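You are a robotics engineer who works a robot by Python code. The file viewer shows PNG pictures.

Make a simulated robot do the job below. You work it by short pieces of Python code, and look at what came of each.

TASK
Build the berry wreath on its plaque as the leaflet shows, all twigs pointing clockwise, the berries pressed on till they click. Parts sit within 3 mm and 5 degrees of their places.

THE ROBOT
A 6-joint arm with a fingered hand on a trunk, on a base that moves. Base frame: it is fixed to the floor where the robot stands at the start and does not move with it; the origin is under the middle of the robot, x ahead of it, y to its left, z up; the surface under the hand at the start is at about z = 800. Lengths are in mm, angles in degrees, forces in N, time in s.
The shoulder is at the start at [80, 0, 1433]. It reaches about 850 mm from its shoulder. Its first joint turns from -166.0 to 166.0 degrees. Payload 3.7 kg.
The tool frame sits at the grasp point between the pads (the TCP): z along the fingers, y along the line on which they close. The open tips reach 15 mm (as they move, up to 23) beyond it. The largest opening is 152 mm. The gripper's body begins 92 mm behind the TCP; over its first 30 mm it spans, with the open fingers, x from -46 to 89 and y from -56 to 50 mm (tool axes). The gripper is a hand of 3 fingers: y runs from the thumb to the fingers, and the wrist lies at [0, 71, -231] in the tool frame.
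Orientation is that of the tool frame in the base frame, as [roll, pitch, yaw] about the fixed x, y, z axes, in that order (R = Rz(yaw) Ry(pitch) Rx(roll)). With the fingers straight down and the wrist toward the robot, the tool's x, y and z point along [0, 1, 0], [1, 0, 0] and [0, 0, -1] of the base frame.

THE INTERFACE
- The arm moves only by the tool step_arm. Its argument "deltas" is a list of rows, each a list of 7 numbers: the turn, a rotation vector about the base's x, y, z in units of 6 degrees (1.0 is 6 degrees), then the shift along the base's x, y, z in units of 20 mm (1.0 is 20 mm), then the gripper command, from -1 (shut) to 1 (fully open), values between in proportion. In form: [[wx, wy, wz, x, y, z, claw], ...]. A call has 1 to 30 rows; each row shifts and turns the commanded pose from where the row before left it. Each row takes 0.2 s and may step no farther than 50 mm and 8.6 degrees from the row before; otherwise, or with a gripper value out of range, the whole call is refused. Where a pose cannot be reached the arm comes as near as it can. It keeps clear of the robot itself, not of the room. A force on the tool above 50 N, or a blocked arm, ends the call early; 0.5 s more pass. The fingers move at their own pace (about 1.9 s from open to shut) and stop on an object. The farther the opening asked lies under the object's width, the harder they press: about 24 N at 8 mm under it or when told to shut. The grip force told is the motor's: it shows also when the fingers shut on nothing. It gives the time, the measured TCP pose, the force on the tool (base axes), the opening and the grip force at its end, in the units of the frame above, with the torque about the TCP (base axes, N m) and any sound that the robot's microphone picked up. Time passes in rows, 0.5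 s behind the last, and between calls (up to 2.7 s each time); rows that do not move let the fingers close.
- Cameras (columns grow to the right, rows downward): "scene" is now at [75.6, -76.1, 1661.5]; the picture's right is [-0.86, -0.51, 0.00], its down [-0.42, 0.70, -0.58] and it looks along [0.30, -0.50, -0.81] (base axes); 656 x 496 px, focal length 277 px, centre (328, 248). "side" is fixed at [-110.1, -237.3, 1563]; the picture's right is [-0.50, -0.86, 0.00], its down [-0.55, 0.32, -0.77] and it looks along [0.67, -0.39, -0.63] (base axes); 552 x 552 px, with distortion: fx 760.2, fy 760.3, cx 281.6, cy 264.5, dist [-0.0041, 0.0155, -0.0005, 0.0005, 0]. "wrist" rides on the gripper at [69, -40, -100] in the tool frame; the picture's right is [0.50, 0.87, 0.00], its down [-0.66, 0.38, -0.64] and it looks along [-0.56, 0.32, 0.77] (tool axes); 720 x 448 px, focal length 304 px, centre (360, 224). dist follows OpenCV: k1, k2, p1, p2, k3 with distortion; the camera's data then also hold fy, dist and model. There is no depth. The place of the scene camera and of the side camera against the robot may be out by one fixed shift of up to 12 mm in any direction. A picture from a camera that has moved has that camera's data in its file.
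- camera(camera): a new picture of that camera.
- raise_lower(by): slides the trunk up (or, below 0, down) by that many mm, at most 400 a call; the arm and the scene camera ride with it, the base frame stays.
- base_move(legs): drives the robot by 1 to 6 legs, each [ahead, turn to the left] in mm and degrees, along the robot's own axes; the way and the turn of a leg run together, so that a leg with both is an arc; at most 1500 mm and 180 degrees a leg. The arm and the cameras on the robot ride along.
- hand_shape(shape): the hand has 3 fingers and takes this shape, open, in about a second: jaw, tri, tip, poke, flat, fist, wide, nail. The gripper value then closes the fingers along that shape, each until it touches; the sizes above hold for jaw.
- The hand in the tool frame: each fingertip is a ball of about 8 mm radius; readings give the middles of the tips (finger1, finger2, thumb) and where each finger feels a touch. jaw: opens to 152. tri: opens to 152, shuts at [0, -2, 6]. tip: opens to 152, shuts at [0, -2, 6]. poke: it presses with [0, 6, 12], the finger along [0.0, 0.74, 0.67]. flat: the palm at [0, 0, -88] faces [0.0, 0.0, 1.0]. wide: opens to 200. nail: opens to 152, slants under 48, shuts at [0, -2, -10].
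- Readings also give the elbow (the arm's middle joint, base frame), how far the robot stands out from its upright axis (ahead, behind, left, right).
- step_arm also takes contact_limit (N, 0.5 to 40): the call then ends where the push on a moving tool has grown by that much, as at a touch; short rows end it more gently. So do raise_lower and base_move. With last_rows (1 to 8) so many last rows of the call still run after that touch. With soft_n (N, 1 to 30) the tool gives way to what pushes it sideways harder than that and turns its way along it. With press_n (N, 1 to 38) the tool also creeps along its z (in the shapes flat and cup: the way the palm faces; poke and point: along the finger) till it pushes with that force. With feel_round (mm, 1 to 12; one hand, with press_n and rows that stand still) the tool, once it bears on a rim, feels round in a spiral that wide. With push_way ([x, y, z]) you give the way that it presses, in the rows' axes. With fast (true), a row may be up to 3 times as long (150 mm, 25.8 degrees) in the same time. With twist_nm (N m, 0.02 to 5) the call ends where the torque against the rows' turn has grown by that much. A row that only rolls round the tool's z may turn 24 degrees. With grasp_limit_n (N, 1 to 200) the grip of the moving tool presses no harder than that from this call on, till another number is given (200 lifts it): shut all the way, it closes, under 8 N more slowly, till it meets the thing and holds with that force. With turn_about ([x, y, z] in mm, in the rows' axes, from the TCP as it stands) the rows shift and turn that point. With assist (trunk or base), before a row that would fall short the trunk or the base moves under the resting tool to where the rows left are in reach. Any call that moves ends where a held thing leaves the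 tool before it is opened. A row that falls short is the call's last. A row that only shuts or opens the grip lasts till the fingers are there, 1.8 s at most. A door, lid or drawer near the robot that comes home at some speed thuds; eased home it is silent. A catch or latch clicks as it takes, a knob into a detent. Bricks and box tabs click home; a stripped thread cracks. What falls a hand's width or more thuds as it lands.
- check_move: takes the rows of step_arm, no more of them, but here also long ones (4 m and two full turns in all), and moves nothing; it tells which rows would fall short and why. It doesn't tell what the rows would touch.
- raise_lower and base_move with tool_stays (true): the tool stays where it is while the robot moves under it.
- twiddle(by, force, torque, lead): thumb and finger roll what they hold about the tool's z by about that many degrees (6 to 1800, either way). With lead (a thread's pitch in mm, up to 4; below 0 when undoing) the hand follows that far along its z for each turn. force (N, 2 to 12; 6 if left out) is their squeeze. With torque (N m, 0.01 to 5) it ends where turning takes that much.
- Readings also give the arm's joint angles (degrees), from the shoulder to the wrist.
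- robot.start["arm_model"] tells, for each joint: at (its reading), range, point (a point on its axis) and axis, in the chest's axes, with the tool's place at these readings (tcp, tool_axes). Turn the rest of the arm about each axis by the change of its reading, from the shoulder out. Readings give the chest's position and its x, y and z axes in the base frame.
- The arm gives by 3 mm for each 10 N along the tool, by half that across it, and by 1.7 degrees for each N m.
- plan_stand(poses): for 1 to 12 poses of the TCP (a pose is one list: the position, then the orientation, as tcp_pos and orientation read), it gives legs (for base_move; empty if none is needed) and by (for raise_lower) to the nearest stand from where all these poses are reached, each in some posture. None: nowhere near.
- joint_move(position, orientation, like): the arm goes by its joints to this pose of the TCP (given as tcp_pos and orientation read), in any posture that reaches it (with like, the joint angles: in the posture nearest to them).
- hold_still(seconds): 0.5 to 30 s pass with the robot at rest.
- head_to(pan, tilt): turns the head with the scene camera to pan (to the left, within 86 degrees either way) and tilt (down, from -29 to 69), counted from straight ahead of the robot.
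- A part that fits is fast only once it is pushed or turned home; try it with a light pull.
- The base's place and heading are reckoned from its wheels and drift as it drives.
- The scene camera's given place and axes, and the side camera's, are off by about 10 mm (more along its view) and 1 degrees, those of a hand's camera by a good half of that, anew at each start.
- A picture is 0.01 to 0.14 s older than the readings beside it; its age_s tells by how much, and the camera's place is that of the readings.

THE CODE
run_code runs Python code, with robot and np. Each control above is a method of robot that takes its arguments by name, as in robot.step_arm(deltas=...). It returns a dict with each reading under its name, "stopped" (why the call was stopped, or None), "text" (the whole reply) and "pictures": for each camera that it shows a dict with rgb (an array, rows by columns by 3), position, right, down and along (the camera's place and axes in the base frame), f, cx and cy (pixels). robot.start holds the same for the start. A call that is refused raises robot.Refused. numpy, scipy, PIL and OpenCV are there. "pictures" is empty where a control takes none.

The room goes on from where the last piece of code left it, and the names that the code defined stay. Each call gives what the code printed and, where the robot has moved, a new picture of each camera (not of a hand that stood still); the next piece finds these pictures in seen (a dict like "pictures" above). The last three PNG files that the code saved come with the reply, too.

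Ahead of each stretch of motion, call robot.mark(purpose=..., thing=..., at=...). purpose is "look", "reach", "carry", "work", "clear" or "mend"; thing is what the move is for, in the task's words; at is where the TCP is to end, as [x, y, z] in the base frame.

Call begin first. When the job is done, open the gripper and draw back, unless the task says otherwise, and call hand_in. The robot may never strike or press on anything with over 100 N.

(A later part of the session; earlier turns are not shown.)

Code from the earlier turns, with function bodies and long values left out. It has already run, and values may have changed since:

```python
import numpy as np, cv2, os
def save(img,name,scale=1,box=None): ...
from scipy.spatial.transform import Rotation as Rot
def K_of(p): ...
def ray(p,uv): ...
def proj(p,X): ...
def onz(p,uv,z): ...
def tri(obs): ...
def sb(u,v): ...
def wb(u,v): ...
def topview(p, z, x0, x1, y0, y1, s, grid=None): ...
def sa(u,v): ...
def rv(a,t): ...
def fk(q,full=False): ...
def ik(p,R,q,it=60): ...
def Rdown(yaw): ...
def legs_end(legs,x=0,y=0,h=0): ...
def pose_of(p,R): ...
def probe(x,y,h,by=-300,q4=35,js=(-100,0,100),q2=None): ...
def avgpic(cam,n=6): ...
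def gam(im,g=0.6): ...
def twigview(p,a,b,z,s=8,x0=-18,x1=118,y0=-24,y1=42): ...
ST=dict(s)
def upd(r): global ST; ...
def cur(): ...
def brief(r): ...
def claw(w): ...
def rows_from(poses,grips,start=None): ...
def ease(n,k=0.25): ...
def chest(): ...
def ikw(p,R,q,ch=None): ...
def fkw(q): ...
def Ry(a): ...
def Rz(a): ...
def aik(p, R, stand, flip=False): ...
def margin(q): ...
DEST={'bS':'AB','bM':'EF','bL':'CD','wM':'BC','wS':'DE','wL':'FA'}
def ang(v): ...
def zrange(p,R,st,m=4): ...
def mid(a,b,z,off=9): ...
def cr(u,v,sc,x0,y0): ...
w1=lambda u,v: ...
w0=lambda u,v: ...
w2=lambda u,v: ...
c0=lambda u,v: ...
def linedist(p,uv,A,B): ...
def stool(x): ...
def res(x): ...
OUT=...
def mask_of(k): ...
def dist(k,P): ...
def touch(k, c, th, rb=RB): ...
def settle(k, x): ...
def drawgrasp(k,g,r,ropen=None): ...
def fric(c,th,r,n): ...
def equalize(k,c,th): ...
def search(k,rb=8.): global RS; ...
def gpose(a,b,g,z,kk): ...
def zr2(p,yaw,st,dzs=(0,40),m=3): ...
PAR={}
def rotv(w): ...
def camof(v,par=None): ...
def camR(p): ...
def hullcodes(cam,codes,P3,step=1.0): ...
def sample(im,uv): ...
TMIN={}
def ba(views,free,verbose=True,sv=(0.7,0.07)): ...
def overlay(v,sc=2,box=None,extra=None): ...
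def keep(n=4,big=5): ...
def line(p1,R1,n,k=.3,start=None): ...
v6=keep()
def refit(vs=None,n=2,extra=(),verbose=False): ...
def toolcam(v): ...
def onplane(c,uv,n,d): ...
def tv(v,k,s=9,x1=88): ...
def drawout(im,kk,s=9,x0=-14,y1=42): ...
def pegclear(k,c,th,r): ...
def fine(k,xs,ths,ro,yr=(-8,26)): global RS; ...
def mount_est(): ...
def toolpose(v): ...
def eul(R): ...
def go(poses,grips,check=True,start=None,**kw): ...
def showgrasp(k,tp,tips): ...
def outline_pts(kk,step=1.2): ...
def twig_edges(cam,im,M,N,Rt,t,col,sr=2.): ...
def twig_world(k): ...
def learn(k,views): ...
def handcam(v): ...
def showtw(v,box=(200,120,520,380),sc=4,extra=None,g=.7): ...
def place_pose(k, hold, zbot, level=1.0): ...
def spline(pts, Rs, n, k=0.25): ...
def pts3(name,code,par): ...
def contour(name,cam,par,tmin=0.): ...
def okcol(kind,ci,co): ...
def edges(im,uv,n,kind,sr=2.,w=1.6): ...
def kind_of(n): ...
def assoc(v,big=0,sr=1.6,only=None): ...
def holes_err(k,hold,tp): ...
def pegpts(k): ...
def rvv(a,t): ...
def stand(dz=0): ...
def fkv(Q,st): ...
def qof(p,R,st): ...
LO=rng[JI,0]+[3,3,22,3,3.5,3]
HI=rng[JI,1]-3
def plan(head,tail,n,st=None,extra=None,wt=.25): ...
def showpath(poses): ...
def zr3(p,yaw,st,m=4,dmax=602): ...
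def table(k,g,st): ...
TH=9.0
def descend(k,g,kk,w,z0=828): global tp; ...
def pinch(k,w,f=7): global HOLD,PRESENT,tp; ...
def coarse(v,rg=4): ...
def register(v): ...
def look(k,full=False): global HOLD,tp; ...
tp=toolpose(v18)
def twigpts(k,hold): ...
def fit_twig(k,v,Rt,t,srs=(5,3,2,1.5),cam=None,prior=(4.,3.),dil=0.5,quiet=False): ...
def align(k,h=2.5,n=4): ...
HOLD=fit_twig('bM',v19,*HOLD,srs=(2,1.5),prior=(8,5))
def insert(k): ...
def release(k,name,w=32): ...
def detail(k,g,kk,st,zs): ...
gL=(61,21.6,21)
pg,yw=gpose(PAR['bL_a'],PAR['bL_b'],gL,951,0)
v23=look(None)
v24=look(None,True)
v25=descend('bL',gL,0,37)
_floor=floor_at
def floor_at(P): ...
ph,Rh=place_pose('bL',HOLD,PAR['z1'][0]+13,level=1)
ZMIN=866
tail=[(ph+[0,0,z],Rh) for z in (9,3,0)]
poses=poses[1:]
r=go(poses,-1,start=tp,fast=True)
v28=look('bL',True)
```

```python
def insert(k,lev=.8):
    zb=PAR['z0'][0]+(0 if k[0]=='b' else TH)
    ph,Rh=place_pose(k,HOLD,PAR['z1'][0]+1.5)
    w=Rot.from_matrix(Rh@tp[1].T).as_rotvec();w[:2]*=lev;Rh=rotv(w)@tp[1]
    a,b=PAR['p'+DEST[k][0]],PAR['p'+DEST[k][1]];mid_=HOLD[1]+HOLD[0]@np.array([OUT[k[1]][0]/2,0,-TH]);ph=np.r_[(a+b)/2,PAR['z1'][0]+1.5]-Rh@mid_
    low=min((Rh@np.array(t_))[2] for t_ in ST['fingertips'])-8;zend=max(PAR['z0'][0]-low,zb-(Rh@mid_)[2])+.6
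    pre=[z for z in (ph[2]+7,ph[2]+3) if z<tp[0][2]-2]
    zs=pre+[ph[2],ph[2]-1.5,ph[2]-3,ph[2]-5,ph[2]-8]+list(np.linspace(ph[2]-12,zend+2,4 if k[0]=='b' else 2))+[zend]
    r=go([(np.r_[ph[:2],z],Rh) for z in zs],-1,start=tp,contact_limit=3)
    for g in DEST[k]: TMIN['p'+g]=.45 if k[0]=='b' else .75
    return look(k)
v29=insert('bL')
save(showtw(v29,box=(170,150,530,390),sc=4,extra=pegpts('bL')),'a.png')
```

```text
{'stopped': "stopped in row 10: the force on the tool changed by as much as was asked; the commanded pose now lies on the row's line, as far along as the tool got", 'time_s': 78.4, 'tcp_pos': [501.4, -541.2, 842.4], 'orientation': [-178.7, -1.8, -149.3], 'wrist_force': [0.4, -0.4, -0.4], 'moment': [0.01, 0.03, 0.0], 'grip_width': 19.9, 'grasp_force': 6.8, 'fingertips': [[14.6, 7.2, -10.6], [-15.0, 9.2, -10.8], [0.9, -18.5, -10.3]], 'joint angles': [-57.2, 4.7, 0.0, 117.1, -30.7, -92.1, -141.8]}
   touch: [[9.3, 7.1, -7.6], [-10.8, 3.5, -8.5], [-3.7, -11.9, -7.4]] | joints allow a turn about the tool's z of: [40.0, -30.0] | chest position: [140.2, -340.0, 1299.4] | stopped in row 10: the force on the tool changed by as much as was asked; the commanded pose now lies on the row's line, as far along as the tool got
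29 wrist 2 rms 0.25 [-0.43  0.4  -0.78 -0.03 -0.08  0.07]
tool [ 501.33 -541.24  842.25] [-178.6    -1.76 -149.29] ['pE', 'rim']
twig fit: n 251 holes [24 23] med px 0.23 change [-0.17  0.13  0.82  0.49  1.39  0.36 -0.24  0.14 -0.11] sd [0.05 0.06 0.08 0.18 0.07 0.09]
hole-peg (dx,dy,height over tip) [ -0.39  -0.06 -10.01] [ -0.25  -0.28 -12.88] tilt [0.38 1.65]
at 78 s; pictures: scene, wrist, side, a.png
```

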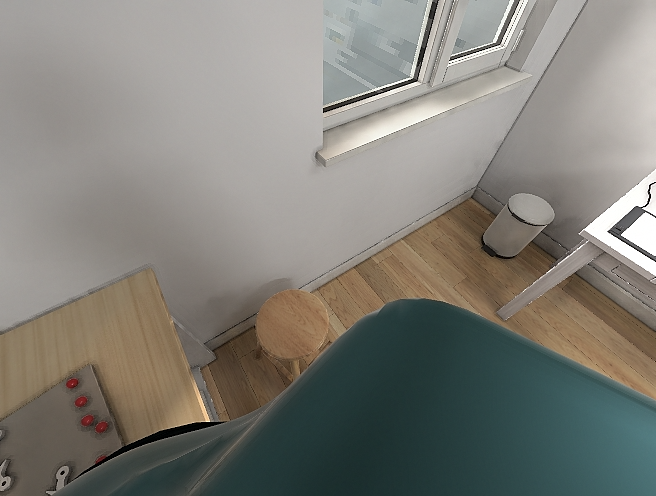

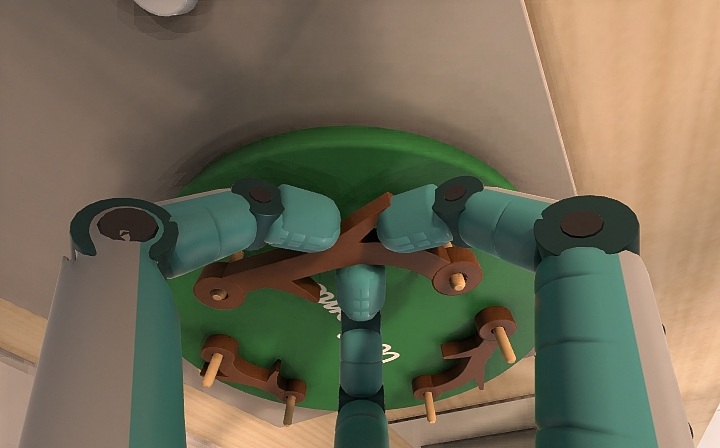

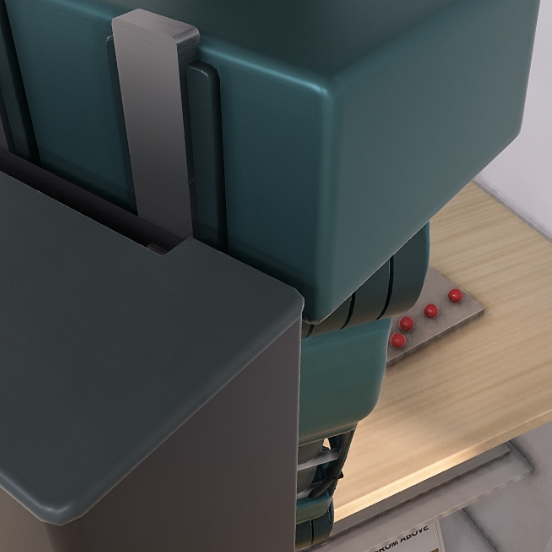

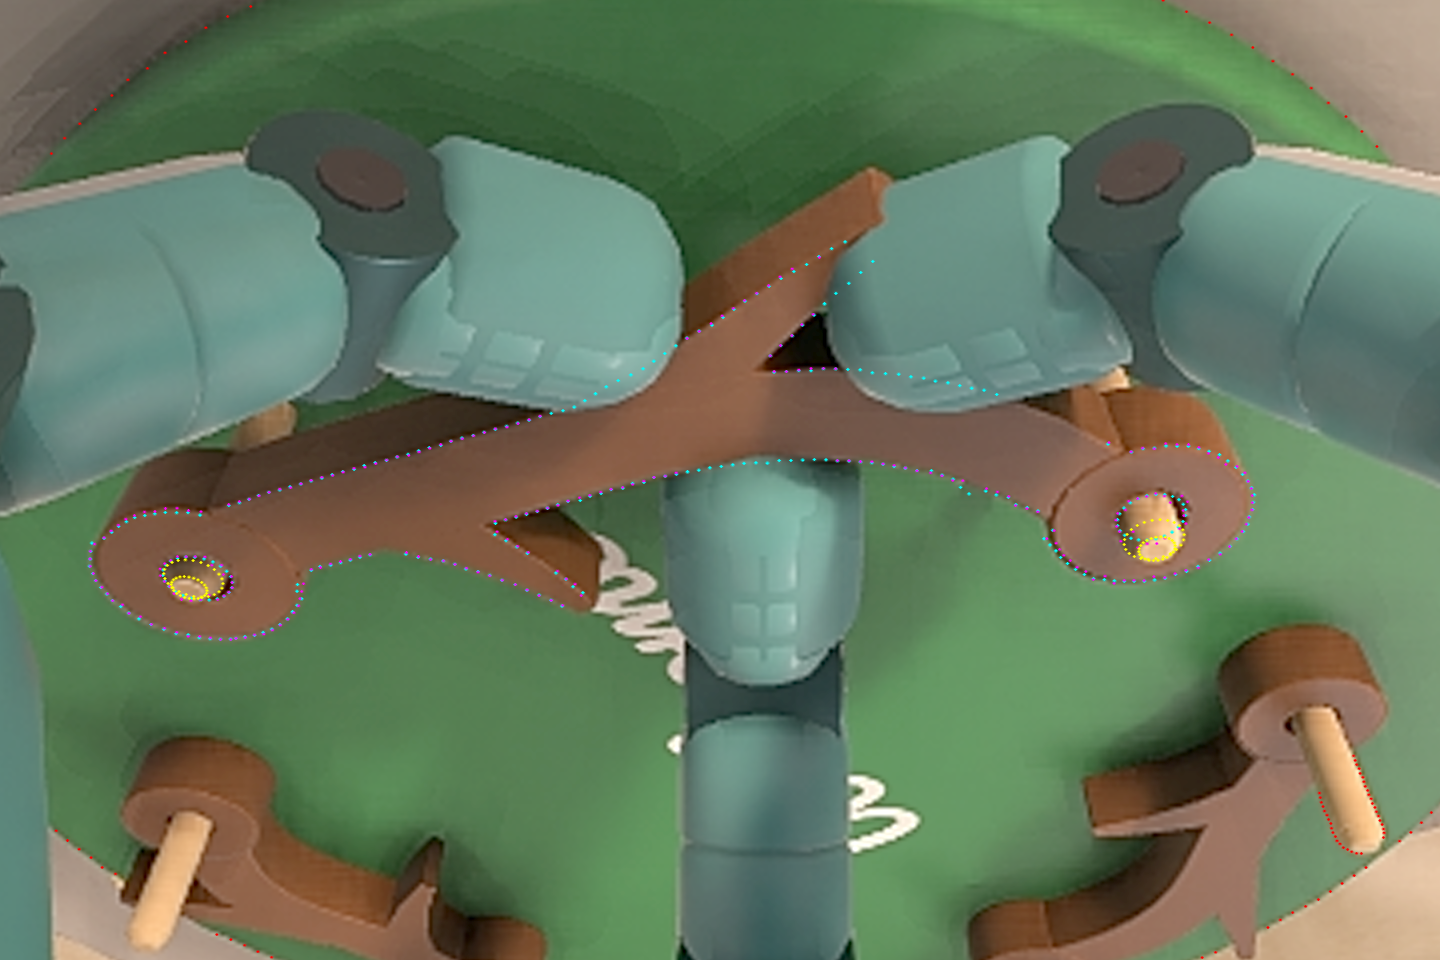

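```python
def finish(k,lev=.8):
    zb=PAR['z0'][0]+(0 if k[0]=='b' else TH)
    ph,Rh=place_pose(k,HOLD,zb);w=Rot.from_matrix(Rh@tp[1].T).as_rotvec();w[:2]*=lev;Rh=rotv(w)@tp[1]
    a,b=PAR['p'+DEST[k][0]],PAR['p'+DEST[k][1]];mid_=HOLD[1]+HOLD[0]@np.array([OUT[k[1]][0]/2,0,-TH]);ph=np.r_[(a+b)/2,zb]-Rh@mid_
    low=min((Rh@np.array(t_))[2] for t_ in ST['fingertips'])-8;zend=max(PAR['z0'][0]-low,ph[2])+.6
    zs=np.linspace(tp[0][2]-1,zend,max(2,int((tp[0][2]-zend)/2.5)));print(zs)
    r=go([(np.r_[ph[:2],z],Rh) for z in zs],-1,start=tp,contact_limit=4);return look(k)
v30=finish('bL')
save(showtw(v30,box=(170,150,530,390),sc=4,extra=pegpts('bL')),'a.png')
```

```text
[841.25 838.02 834.79 831.56 828.33]
{'stopped': None, 'time_s': 79.9, 'tcp_pos': [502.0, -540.6, 830.0], 'orientation': [-179.8, -2.3, -149.1], 'wrist_force': [-0.8, 0.6, -0.6], 'moment': [-0.02, 0.01, -0.03], 'grip_width': 19.9, 'grasp_force': 7.3, 'fingertips': [[14.6, 7.2, -10.6], [-14.7, 8.7, -10.8], [0.9, -18.5, -10.3]], 'joint angles': [-56.9, 4.6, 0.0, 114.4, -29.9, -90.7, -141.0]}
   touch: [[8.4, 7.9, -8.7], [-10.1, 5.6, -9.7], [-3.6, -11.8, -8.5]] | joints allow a turn about the tool's z of: [40.0, -30.0] | chest position: [140.1, -340.0, 1299.4]
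30 wrist 4 rms 0.51 [ 0.59  0.91  0.13  0.05 -0.04 -0.08]
tool [ 501.35 -540.92  829.  ] [-179.83   -2.2  -149.22] ['pC', 'pD', 'pE', 'rim']
twig fit: n 243 holes [22 23] med px 0.23 change [ 0.21  0.15  0.42 -2.44  0.34 -0.01  0.03  0.04  0.05] sd [0.06 0.07 0.08 0.22 0.08 0.09]
hole-peg (dx,dy,height over tip) [ -0.35   0.49 -23.44] [ -0.24   0.28 -24.68] tilt [-2.37  0.71]
at 80 s; pictures: scene, wrist, side, a.png
```

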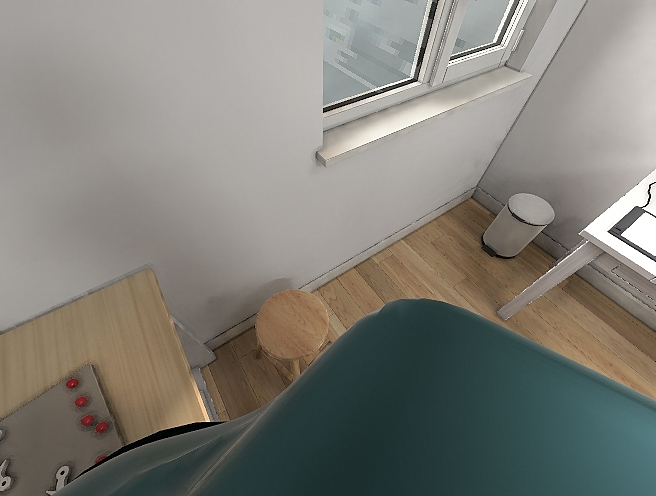

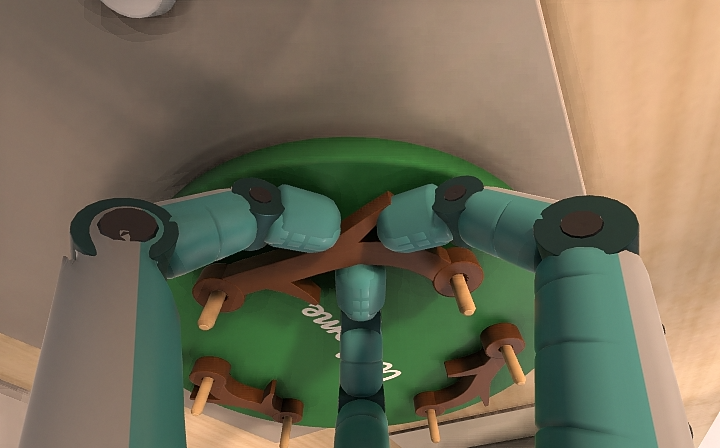

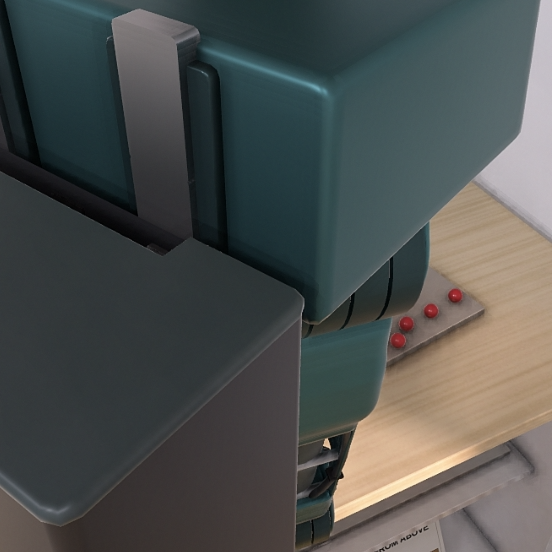

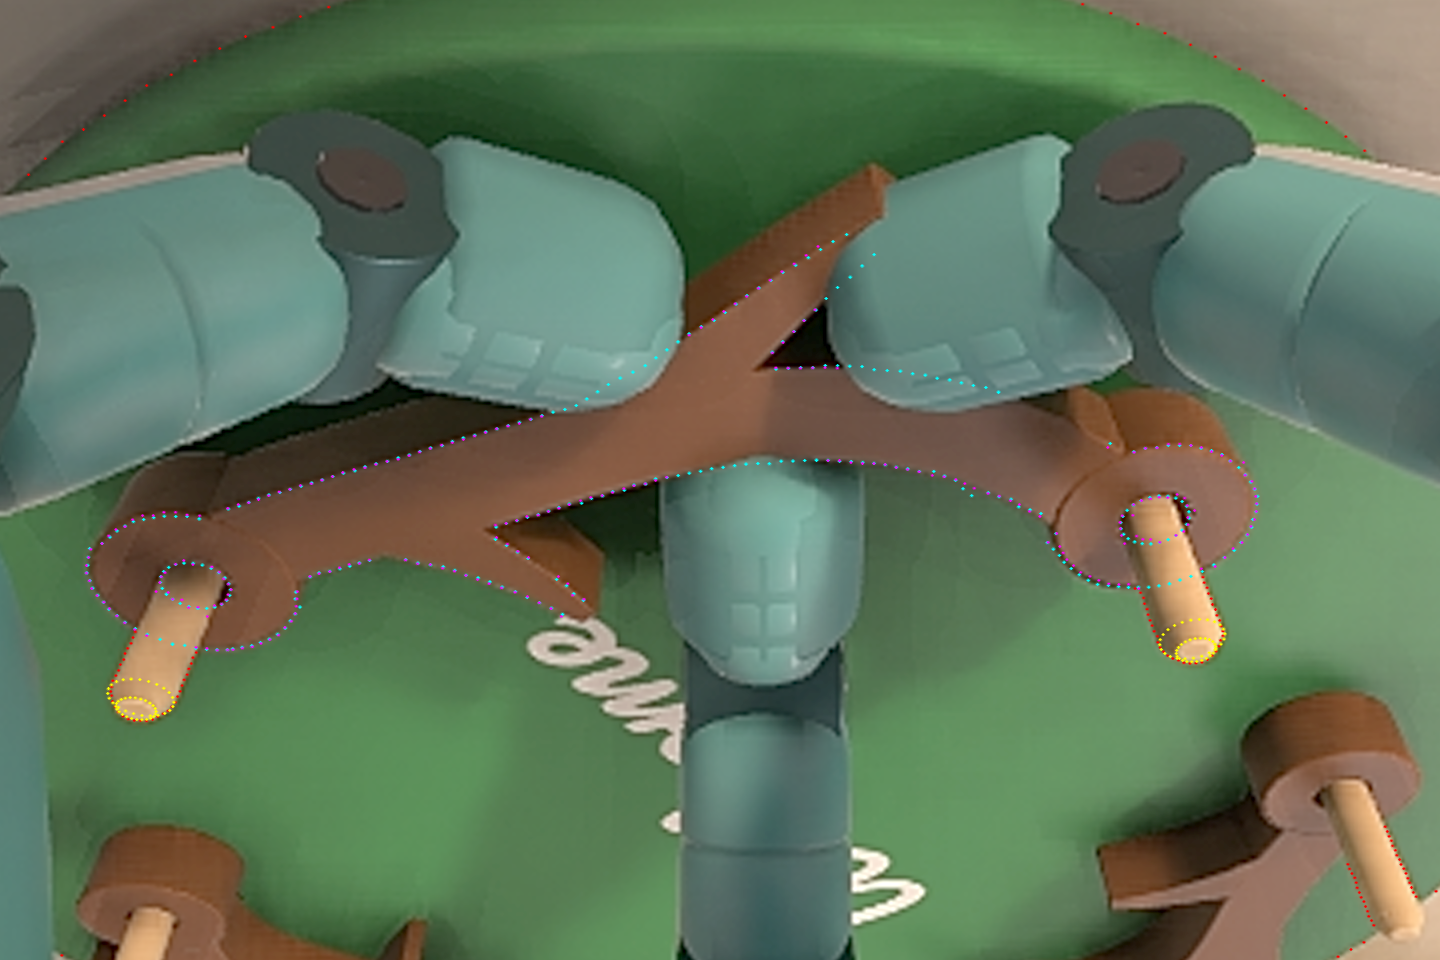

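```python
v31=release('bL','long brown twig',34)
gL2=(63.8,22.0,14)
detail('wL',gL2,2,stand(),(1255,1450))
for th in (20,24,27): detail('wL',(61,21.5,th),2,stand(),(1255,1479))
pg,yw=gpose(PAR['wL_a'],PAR['wL_b'],gL2,878,2);p0,R0_=tp;Rg=Rdown(yw);print(pg,yw)
head=[(p0+[0,0,z],R0_) for z in (0,7,20,37)];tail=[(pg+d,Rg) for d in ([-6,13,0],[-1.3,3,0],[0,0,0])]
poses,mr=plan(head,tail,8);showpath(poses)
print(robot.check_move(deltas=rows_from(poses,[claw(36)]*len(poses),tp))['text'])
```

```text
{'stopped': None, 'time_s': 81.6, 'tcp_pos': [501.0, -540.9, 831.3], 'orientation': [-179.8, -2.2, -149.1], 'wrist_force': [0.3, -0.6, 0.5], 'moment': [-0.04, -0.02, -0.05], 'grip_width': 32.8, 'grasp_force': 0.0, 'fingertips': [[21.6, 12.5, -10.1], [-21.7, 13.2, -10.2], [0.4, -24.9, -10.0]], 'joint angles': [-56.9, 4.7, 0.0, 114.6, -30.0, -90.9, -141.1]}
   joints allow a turn about the tool's z of: [40.0, -30.0] | chest position: [140.0, -340.0, 1299.4]
31 wrist 4 rms 0.41 [-0.45  0.71 -0.74  0.09 -0.07 -0.03]
tool [ 501.31 -540.94  830.33] [-179.78   -2.2  -149.27] ['pC', 'pD', 'pE', 'rim']
twig fit: n 283 holes [22 22] med px 0.21 change [ 0.3   0.35  0.2   0.28 -0.14 -0.05  0.01  0.2   0.06] sd [0.05 0.06 0.08 0.2  0.07 0.08]
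   wL pick -162 1255 d 600 [ -30.69   55.46    0.     31.29  -26.33  -55.04 -136.48]
   wL pick+23 -162 1255 d 592 [ -30.69   54.09    0.     39.25  -24.55  -61.   -139.82]
   wL place -102 1450 d 529 [ -74.39   12.51    0.     72.68  -15.68  -47.68 -155.25]
   wL place+30 -102 1450 d 508 [ -74.39   11.63    0.     80.51  -14.22  -54.4  -157.55]
   wL pick -156 1255 d 594 [ -30.22   52.64    0.     37.32  -21.49  -55.35 -145.27]
   wL pick+23 -156 1255 d 586 [ -30.22   51.94    0.     43.81  -20.2   -60.76 -147.7 ]
   wL place -96 1479 d 548 [ -73.42   13.23    0.     65.1   -11.29  -39.4  -162.66]
   wL place+30 -96 1479 d 526 [ -73.42   11.61    0.     74.16   -9.82  -46.72 -164.66]
   wL pick -152 1255 d 592 [ -29.76   51.79    0.     39.11  -18.3   -54.72 -150.78]
   wL pick+23 -152 1255 d 584 [ -29.76   51.24    0.     45.26  -17.2   -60.06 -152.81]
   wL place -92 1479 d 547 [ -72.65   13.08    0.     65.32   -6.54  -38.74 -170.01]
   wL place+30 -92 1479 d 525 [ -72.65   11.47    0.     74.36   -5.67  -46.13 -171.18]
   wL pick -149 1255 d 591 [ -29.41   51.27    0.     40.2   -15.82  -54.28 -154.93]
   wL pick+23 -149 1255 d 583 [ -29.41   50.81    0.     46.16  -14.87  -59.59 -156.66]
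   wL place -89 1479 d 547 [ -72.06   13.02    0.     65.4    -2.87  -38.48 -175.62]
   wL place+30 -89 1479 d 525 [ -72.06   11.42    0.     74.44   -2.49  -45.9  -176.14]
[ 636.53 -822.21  878.  ] -161.88027540121738
rows 14 max turn 2.5 step 40.6 tilt nan length 351 q min [ -56.81    4.8    39.42  -30.3   -98.88 -146.87] max [ -30.69   54.07  119.99  -23.93  -61.16 -139.91] clear 0.7 ymax -474 xmax 686 elbow 962
    [ 501. -541.  837.] [-180.   -2. -149.]
    [ 501. -541.  867.] [-180.   -2. -149.]
    [ 524. -584.  880.] [-180.   -3. -154.]
    [ 558. -652.  880.] [ 179.   -4. -158.]
    [ 593. -725.  879.] [ 179.   -4. -161.]
    [ 621. -787.  878.] [ 180.   -1. -162.]
    [ 635. -819.  878.] [ 180.   -0. -162.]
    [ 637. -822.  878.] [ 180.   -0. -162.]
every row is in reach
fingertips at the last pose, as now bent (base frame): [[613.0, -817.0, 888.0], [654.0, -803.0, 888.0], [645.0, -846.0, 888.0]]
at 82 s; pictures: scene, wrist, side
```

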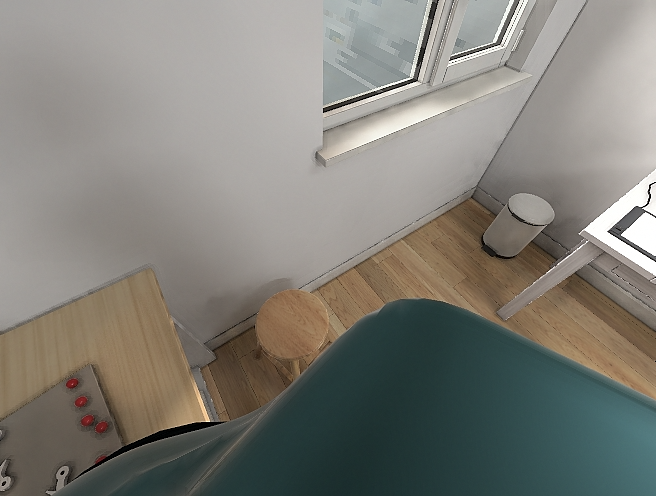

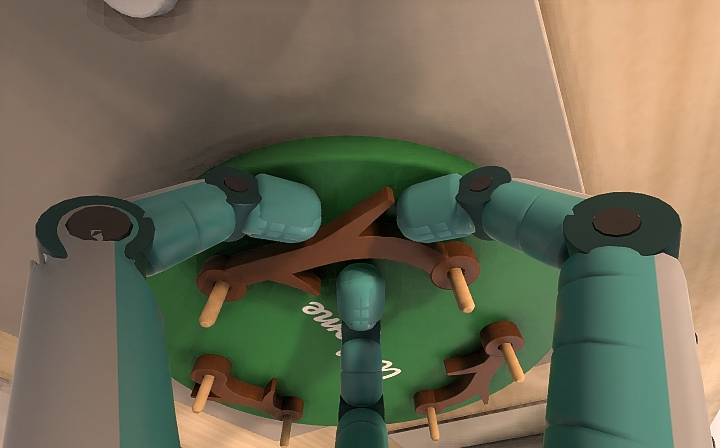

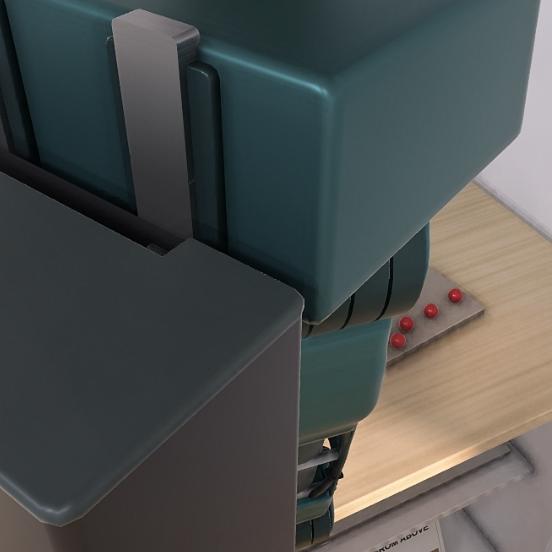

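```python
robot.mark(purpose='reach',thing='long white twig',at=[float(pg[0]),float(pg[1]),810])
r=go(poses,[claw(34)]*5+[claw(37)]*(len(poses)-5),start=tp)
v32=look(None)
r=upd(robot.raise_lower(by=-46));brief(r)
v33=look(None,True);print(gpose(PAR['wL_a'],PAR['wL_b'],gL2,833,2))
showgrasp('wL',tp,ST['fingertips'])
save(overlay(v33,2),'a.png')
```

```text
{'stopped': None, 'time_s': 84.9, 'tcp_pos': [637.0, -822.7, 878.0], 'orientation': [179.9, 0.2, -161.7], 'wrist_force': [0.3, -0.3, 0.2], 'moment': [0.06, -0.01, -0.05], 'grip_width': 35.9, 'grasp_force': 0.1, 'fingertips': [[23.2, 13.4, -8.7], [-22.3, 12.8, -10.2], [0.3, -26.0, -9.7]], 'joint angles': [-30.6, 53.9, 0.0, 39.6, -24.2, -61.1, -140.1]}
   joints allow a turn about the tool's z of: [20.0, -20.0] | chest position: [139.9, -340.1, 1299.4]
32 wrist 3 rms 0.28 [-0.47  0.54 -0.49 -0.07  0.02 -0.  ]
tool [ 636.15 -822.5   878.24] [ 179.99    0.19 -161.79] ['wS_b', 'wL_b', 'rim']
{'stopped': None, 'time_s': 86.0, 'tcp_pos': [636.4, -821.5, 833.0], 'orientation': [179.9, 0.2, -161.6], 'wrist_force': [0.1, -1.0, -0.4], 'moment': [0.01, 0.02, 0.0], 'grip_width': 35.9, 'grasp_force': 0.0, 'fingertips': [[23.2, 13.4, -8.7], [-22.3, 12.8, -10.2], [0.3, -26.0, -9.7]], 'joint angles': [-30.7, 53.8, 0.0, 39.9, -24.2, -61.2, -140.2]}
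   chest position: [140.4, -339.4, 1254.6]
33 wrist 3 rms 0.38 [-0.45  0.02 -1.38  0.04 -0.03  0.09]
tool [ 637.1  -822.29  832.64] [ 179.87    0.18 -161.74] ['wM_b', 'wL_a', 'wL_b']
(array([ 636.56, -822.36,  833.  ]), np.float64(-161.86223411324153))
tips in twig frame [[56.5, -3.2], [45.9, 41.0], [89.1, 28.6]] clear [6.29 7.1  4.49]
at 86 s; pictures: scene, wrist, side, a.png
```

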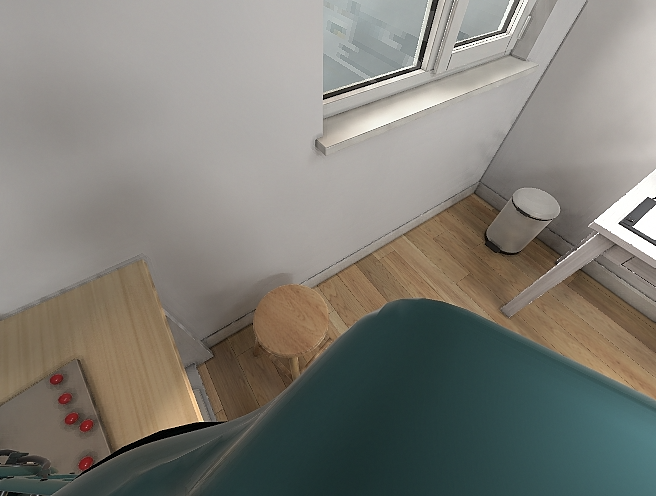

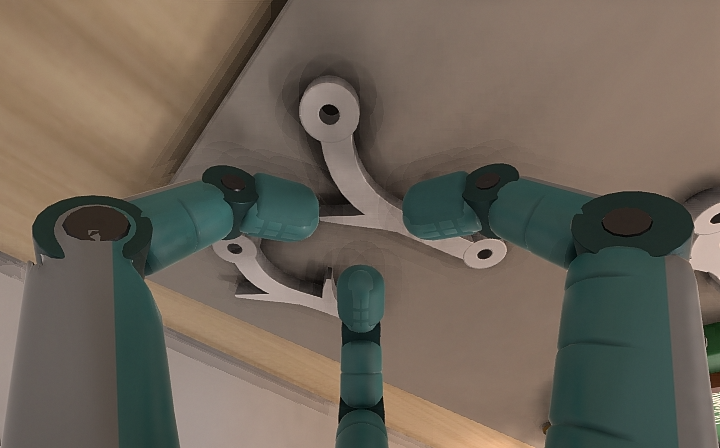

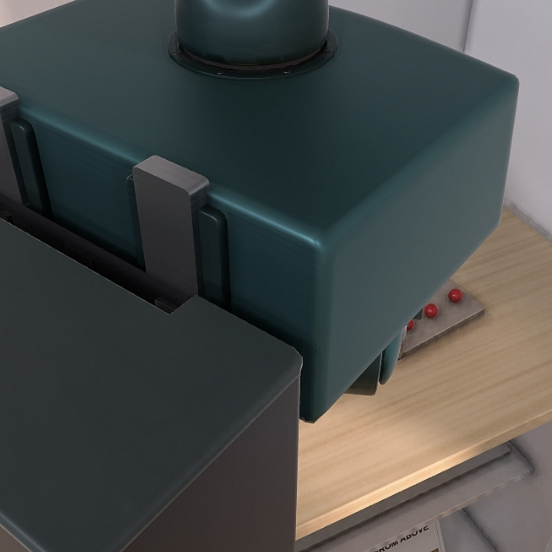

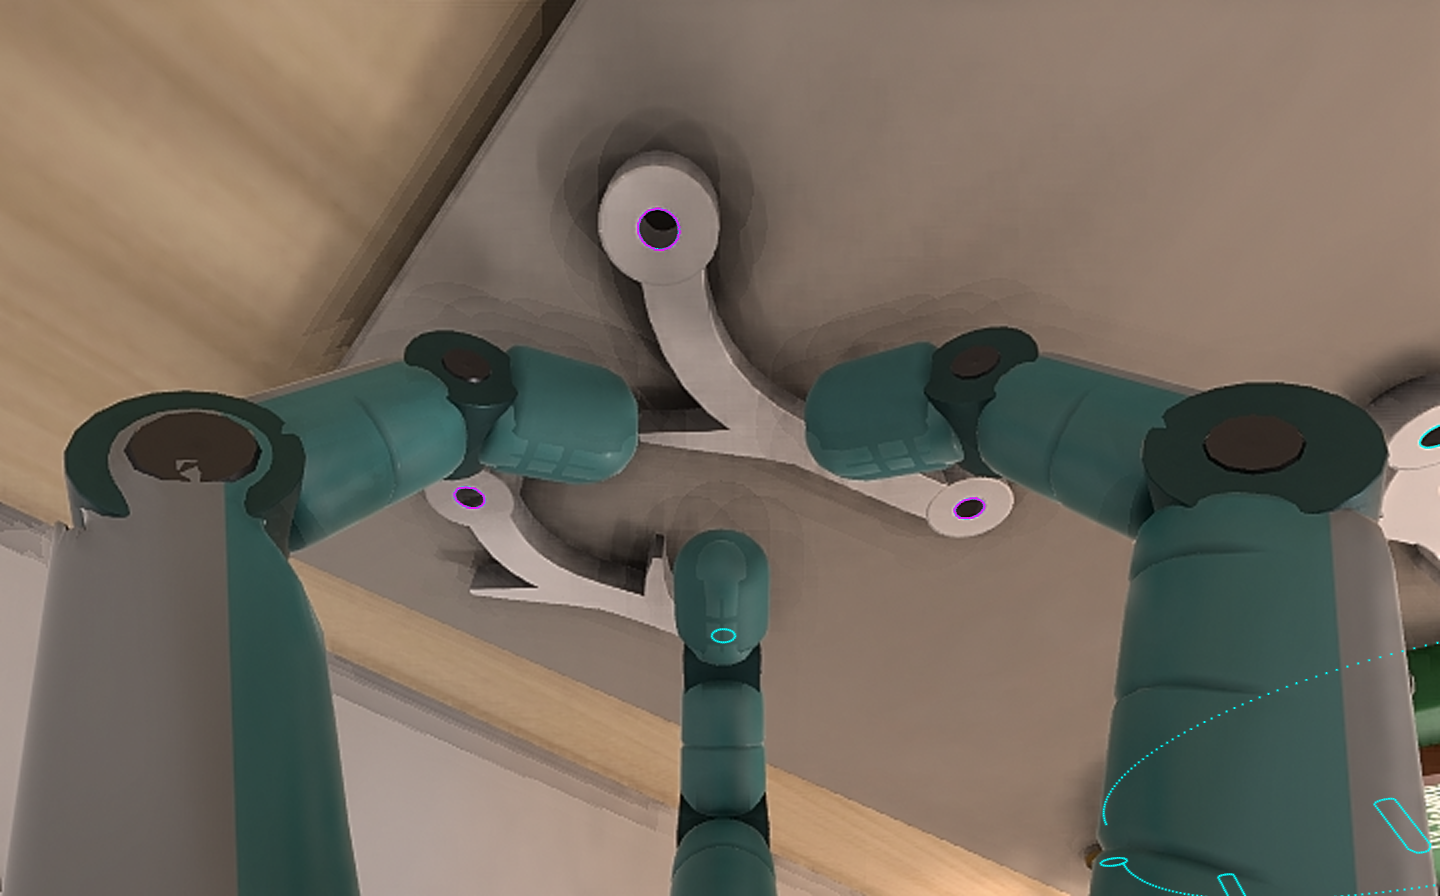

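```python
v34=descend('wL',gL2,2,37)
print(learn('wL',[v6,v24,v32,v33,v34]))
fit_twig('wL',v34,*twig_world('wL'),cam=camof(v34))
if not ST['stopped'] or tp[0][2]<813:
    v35=pinch('wL',37)
    save(showtw(v35,box=(220,80,540,350),sc=4,g=1),'a.png')
    ph,Rh=place_pose('wL',HOLD,PAR['z1'][0]+13,level=0);print(ph,eul(Rh),aik(ph,Rh,(*stand()[:3],1479)))
```

```text
{'stopped': None, 'time_s': 87.5, 'tcp_pos': [636.3, -821.7, 811.4], 'orientation': [-179.8, -0.2, -161.7], 'wrist_force': [-0.9, 0.0, 0.3], 'moment': [0.02, 0.0, -0.03], 'grip_width': 36.0, 'grasp_force': 0.1, 'fingertips': [[23.2, 13.4, -8.7], [-22.3, 12.8, -10.2], [0.3, -26.0, -9.7]], 'joint angles': [-30.8, 54.8, 0.0, 32.9, -26.3, -55.9, -137.0]}
   joints allow a turn about the tool's z of: [10.0, -20.0] | chest position: [140.5, -339.4, 1254.6]
34 wrist 3 rms 0.23 [-0.43  0.75  0.93  0.07  0.02 -0.03]
tool [ 636.23 -821.95  810.75] [-179.85   -0.26 -161.72] ['wM_b', 'wL_a', 'wL_b']
tips in twig frame [[56.0, -4.0], [45.5, 40.2], [88.6, 27.8]] clear [7.01 6.7  3.58]
0.9838709677419355
twig fit: n 301 holes [24 24] med px 0.10 change [-0.01 -0.02 -0.03 -0.07  0.01  0.04 -0.04 -0.   -0.05] sd [0.03 0.03 0.07 0.1  0.06 0.03]
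{'stopped': None, 'time_s': 89.0, 'tcp_pos': [636.1, -821.8, 812.0], 'orientation': [-179.7, -0.1, -161.7], 'wrist_force': [0.7, 0.4, 2.2], 'moment': [0.05, 0.04, 0.02], 'grip_width': 19.4, 'grasp_force': 4.6, 'fingertips': [[16.2, 8.2, -10.6], [-15.4, 8.5, -9.6], [0.3, -17.4, -10.9]], 'joint angles': [-30.8, 54.8, 0.0, 32.8, -26.4, -55.7, -137.0]}
   mean force: [0.03, 0.5, 2.42] | touch: [[11.7, 7.4, -6.6], [-11.7, 8.4, -6.9], [4.6, -13.4, -7.3]] | joints allow a turn about the tool's z of: [10.0, -20.0] | chest position: [140.2, -339.2, 1254.6]
35 wrist 1 rms 0.25 [-0.36 -0.78 -0.45 -0.01  0.01 -0.01]
tool [ 635.95 -822.79  810.51] [-179.77   -0.21 -161.66] ['wM_b']
twig fit: n 264 holes [24 24] med px 0.14 change [-0.58  0.5   0.09 -0.17  0.01 -5.07 -0.04 -0.02 -0.06] sd [0.04 0.03 0.08 0.14 0.06 0.03]
[ 602.76 -389.09  868.66] [-180.      0.    -96.58] (array([ -73.28,   12.  ,    0.  ,   73.99,  -10.27,  -47.03, -163.95]), np.float64(525.9837316032076), array([ 274.95, -403.89, 1152.5 ]))
at 89 s; pictures: scene, wrist, side, a.png
```

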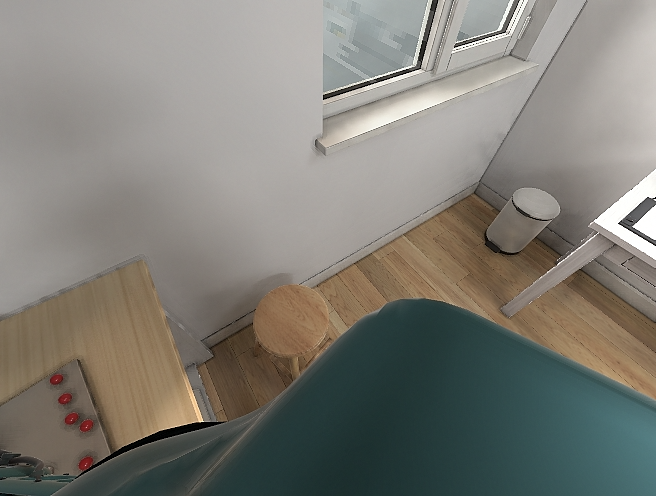

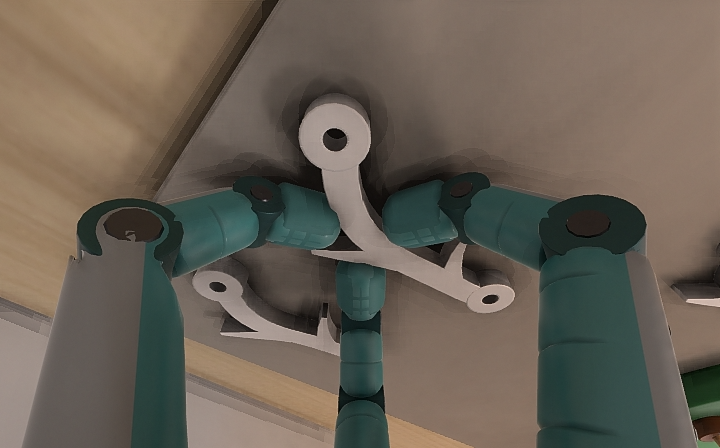

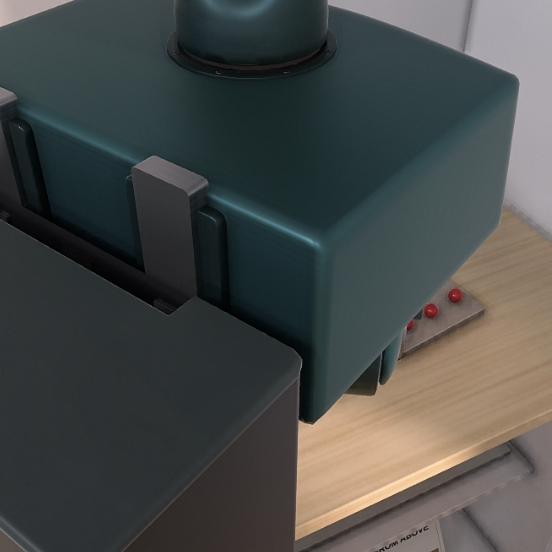

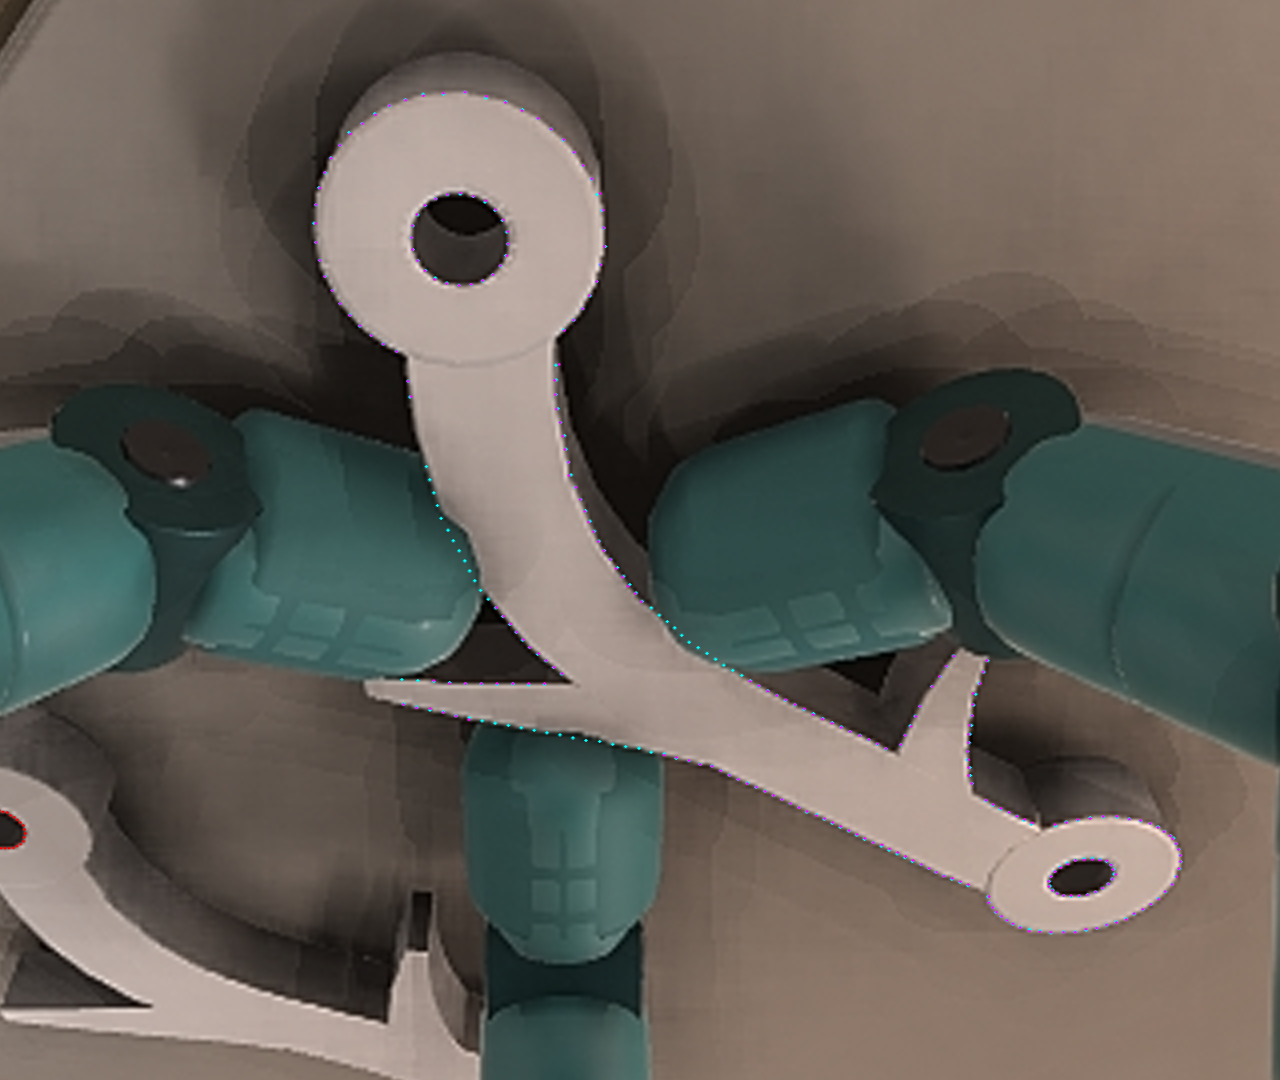

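```python
robot.mark(purpose='carry',thing='long white twig',at=[float(ph[0]),float(ph[1]),838])
r=upd(robot.raise_lower(by=135));brief(r)
v36=look('wL')
ph,Rh=place_pose('wL',HOLD,PAR['z1'][0]+13,level=1);print(ph,eul(Rh))
for dz in (0,50,90): print(dz,aik(ph,Rh,stand(dz))[:2],aik(ph-[0,0,30],Rh,stand(dz))[:2])
```

```text
{'stopped': None, 'time_s': 91.2, 'tcp_pos': [635.5, -821.3, 942.5], 'orientation': [-179.8, -0.2, -161.7], 'wrist_force': [-0.3, 0.4, -0.3], 'moment': [0.03, 0.0, 0.01], 'grip_width': 19.7, 'grasp_force': 7.0, 'fingertips': [[16.2, 8.2, -10.6], [-15.6, 8.7, -10.6], [0.4, -15.9, -11.4]], 'joint angles': [-30.8, 54.7, 0.0, 33.0, -26.3, -55.9, -137.0]}
   touch: [[10.6, 9.5, -7.1], [-8.2, 9.6, -5.2], [4.6, -11.4, -8.4]] | chest position: [140.6, -341.7, 1389.0]
36 wrist 6 rms 0.40 [-0.75 -0.95 -1.12 -0.13  0.05 -0.07]
tool [ 636.04 -821.93  943.32] [-179.87   -0.35 -161.75] ['wS_a', 'wS_b', 'wM_b', 'b2', 'rim', 'hang']
twig fit: n 259 holes [24 24] med px 0.19 change [ 0.03  0.11  0.49 -0.36 -1.03 -2.77 -0.07 -0.03 -0.15] sd [0.07 0.04 0.11 0.18 0.08 0.04]
hole-peg (dx,dy,height over tip) [  81.68 -376.64   87.38] [ -14.88 -432.6    89.11] tilt [-0.67 -1.  ]
[ 602.19 -388.15  868.11] [179.46   0.64 -93.82]
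0 (array([ -72.84,   11.61,    0.  ,   94.2 ,   -5.34,  -66.67, -170.9 ]), np.float64(465.49685385805304)) (array([ -72.84,   11.16,    0.  ,   88.28,   -5.64,  -60.34, -170.22]), np.float64(484.7370330979384))
50 (array([ -72.84,   11.18,    0.  ,   83.91,   -5.92,  -56.01, -169.7 ]), np.float64(498.1550342277887)) (array([ -72.84,   11.74,    0.  ,   76.58,   -6.47,  -49.28, -168.78]), np.float64(519.077170015534))
90 (array([ -72.84,   12.09,    0.  ,   73.89,   -6.72,  -46.95, -168.42]), np.float64(526.2464554429648)) (array([ -72.84,   13.69,    0.  ,   64.83,   -7.71,  -39.56, -167.06]), np.float64(548.2864234787605))
at 91 s; pictures: scene, wrist, side
```

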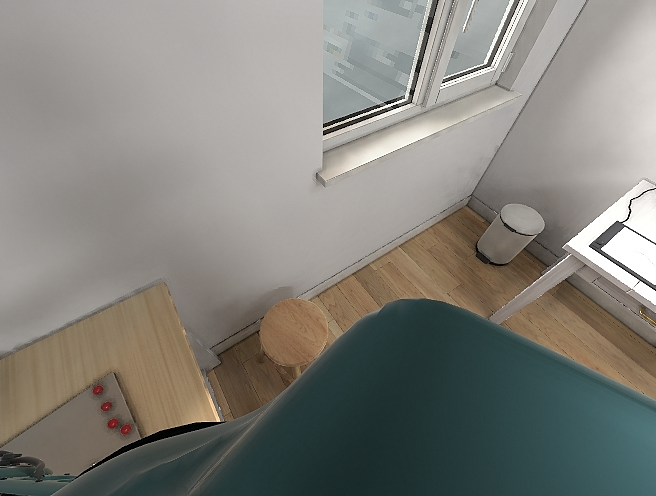

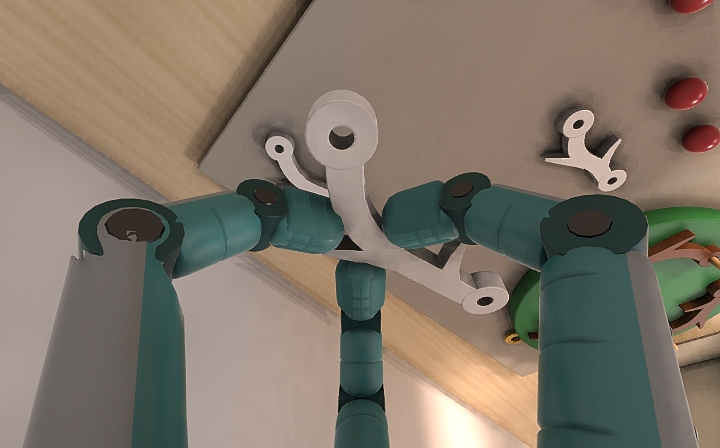

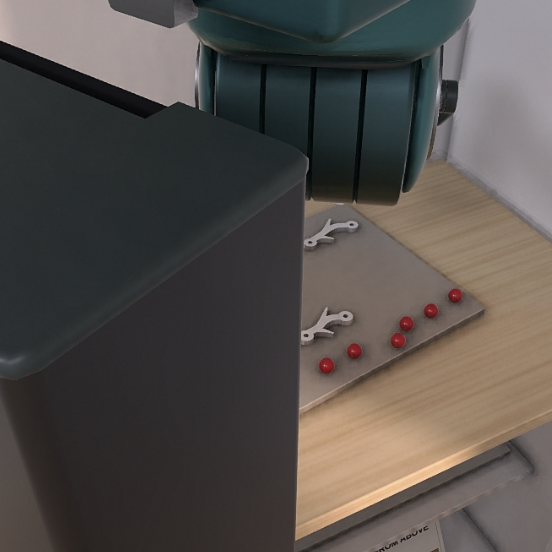

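```python
HI[5]=171;LO[5]=-171
tail=[(ph+d,Rh) for d in ([1,-12,12],[.2,-2.5,3],[0,0,0])]
poses,mr=plan([tp,tp],tail,13,extra=twigpts('wL',HOLD));poses=poses[1:];showpath(poses)
r=go(poses,-1,start=tp)
v37=look('wL',True)
save(showtw(v37,box=(100,0,660,420),sc=3,extra=pegpts('wL'),g=1),'a.png')
```

```text
Traceback (most recent call last):
  File "code62", line 4, in <module>
    poses,mr=plan([tp,tp],tail,13,extra=twigpts('wL',HOLD));poses=poses[1:];showpath(poses)
             ~~~~^^^^^^^^^^^^^^^^^^^^^^^^^^^^^^^^^^^^^^^^^^
  File "code42", line 22, in plan
    st=st or stand();Qh=np.array([qof(p,R,st) for p,R in head]);Qt=np.array([qof(p,R,st) for p,R in tail]);h=len(Qh)
                                                                             ~~~^^^^^^^^
  File "code42", line 15, in qof
    q,e=ik(Rz(st[2]).T@(np.array(p)-[st[0],st[1],st[3]]),Rz(st[2]).T@R,q);assert e<1,('limit',q,e);return q[JI]
                                                                                 ^^^
AssertionError: ('limit', array([ -70.94,   11.98,    0.  ,   96.32,   -3.95,  -69.04, -172.  ]), np.float64(5.866872150986454))
at 91 s; pictures: none, as the robot has not moved
```

```python
tail=[(ph+d,Rz(a)@Rh) for d,a in (([1,-12,10],-4.5),([.2,-2.5,2.5],-1),([0,0,0],0))]
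poses,mr=plan([tp,tp],tail,13,extra=twigpts('wL',HOLD));poses=poses[1:];showpath(poses)
r=go(poses,-1,start=tp)
v37=look('wL',True)
save(showtw(v37,box=(100,0,660,420),sc=3,extra=pegpts('wL'),g=1),'a.png')
```

```text
rows 17 max turn 6.4 step 36.6 tilt 6.7 length 445 q min [ -72.84   11.61   32.93  -26.46  -75.7  -170.9 ] max [ -30.92   54.61   95.81   -5.32  -55.9  -136.85] clear 8.7 ymax -321 xmax 689 elbow 1062
    [ 637. -808.  940.] [ 179.   -1. -161.]
    [ 637. -758.  929.] [ 177.   -3. -156.]
    [ 636. -693.  918.] [ 175.   -4. -149.]
    [ 632. -623.  907.] [ 175.   -4. -139.]
    [ 625. -550.  899.] [ 175.   -3. -127.]
    [ 615. -480.  891.] [ 177.   -1. -115.]
    [ 606. -421.  883.] [ 179.    0. -103.]
    [ 602. -391.  871.] [179.   1. -95.]
    [ 602. -388.  868.] [179.   1. -94.]
{'stopped': None, 'time_s': 94.9, 'tcp_pos': [603.4, -387.4, 868.3], 'orientation': [179.5, 0.8, -94.0], 'wrist_force': [-0.2, 0.5, 0.1], 'moment': [-0.01, 0.0, -0.02], 'grip_width': 19.7, 'grasp_force': 7.3, 'fingertips': [[15.9, 9.5, -11.0], [-15.1, 8.9, -11.0], [-0.1, -16.1, -10.2]], 'joint angles': [-72.6, 11.7, 0.0, 94.3, -5.3, -66.9, -170.9]}
   touch: [[8.8, 8.8, -7.3], [-8.4, 9.4, -6.0], [5.2, -11.9, -9.2]] | joints allow a turn about the tool's z of: [110.0, 0.0] | chest position: [140.5, -341.4, 1389.1]
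37 wrist 3 rms 0.67 [-0.97 -0.2  -0.33 -0.02 -0.02 -0.01]
tool [ 602.38 -388.37  868.47] [179.47   0.66 -94.12] ['pE', 'pF', 'rim']
twig fit: n 259 holes [24 24] med px 0.21 change [ 0.49  0.36  0.69 -1.08  0.16 -0.26 -0.03 -0.04 -0.14] sd [0.07 0.04 0.11 0.17 0.08 0.04]
hole-peg (dx,dy,height over tip) [ 0.77  0.25 14.3 ] [ 0.16 -0.55 14.03] tilt [-1.06  0.15]
at 95 s; pictures: scene, wrist, side, a.png
```

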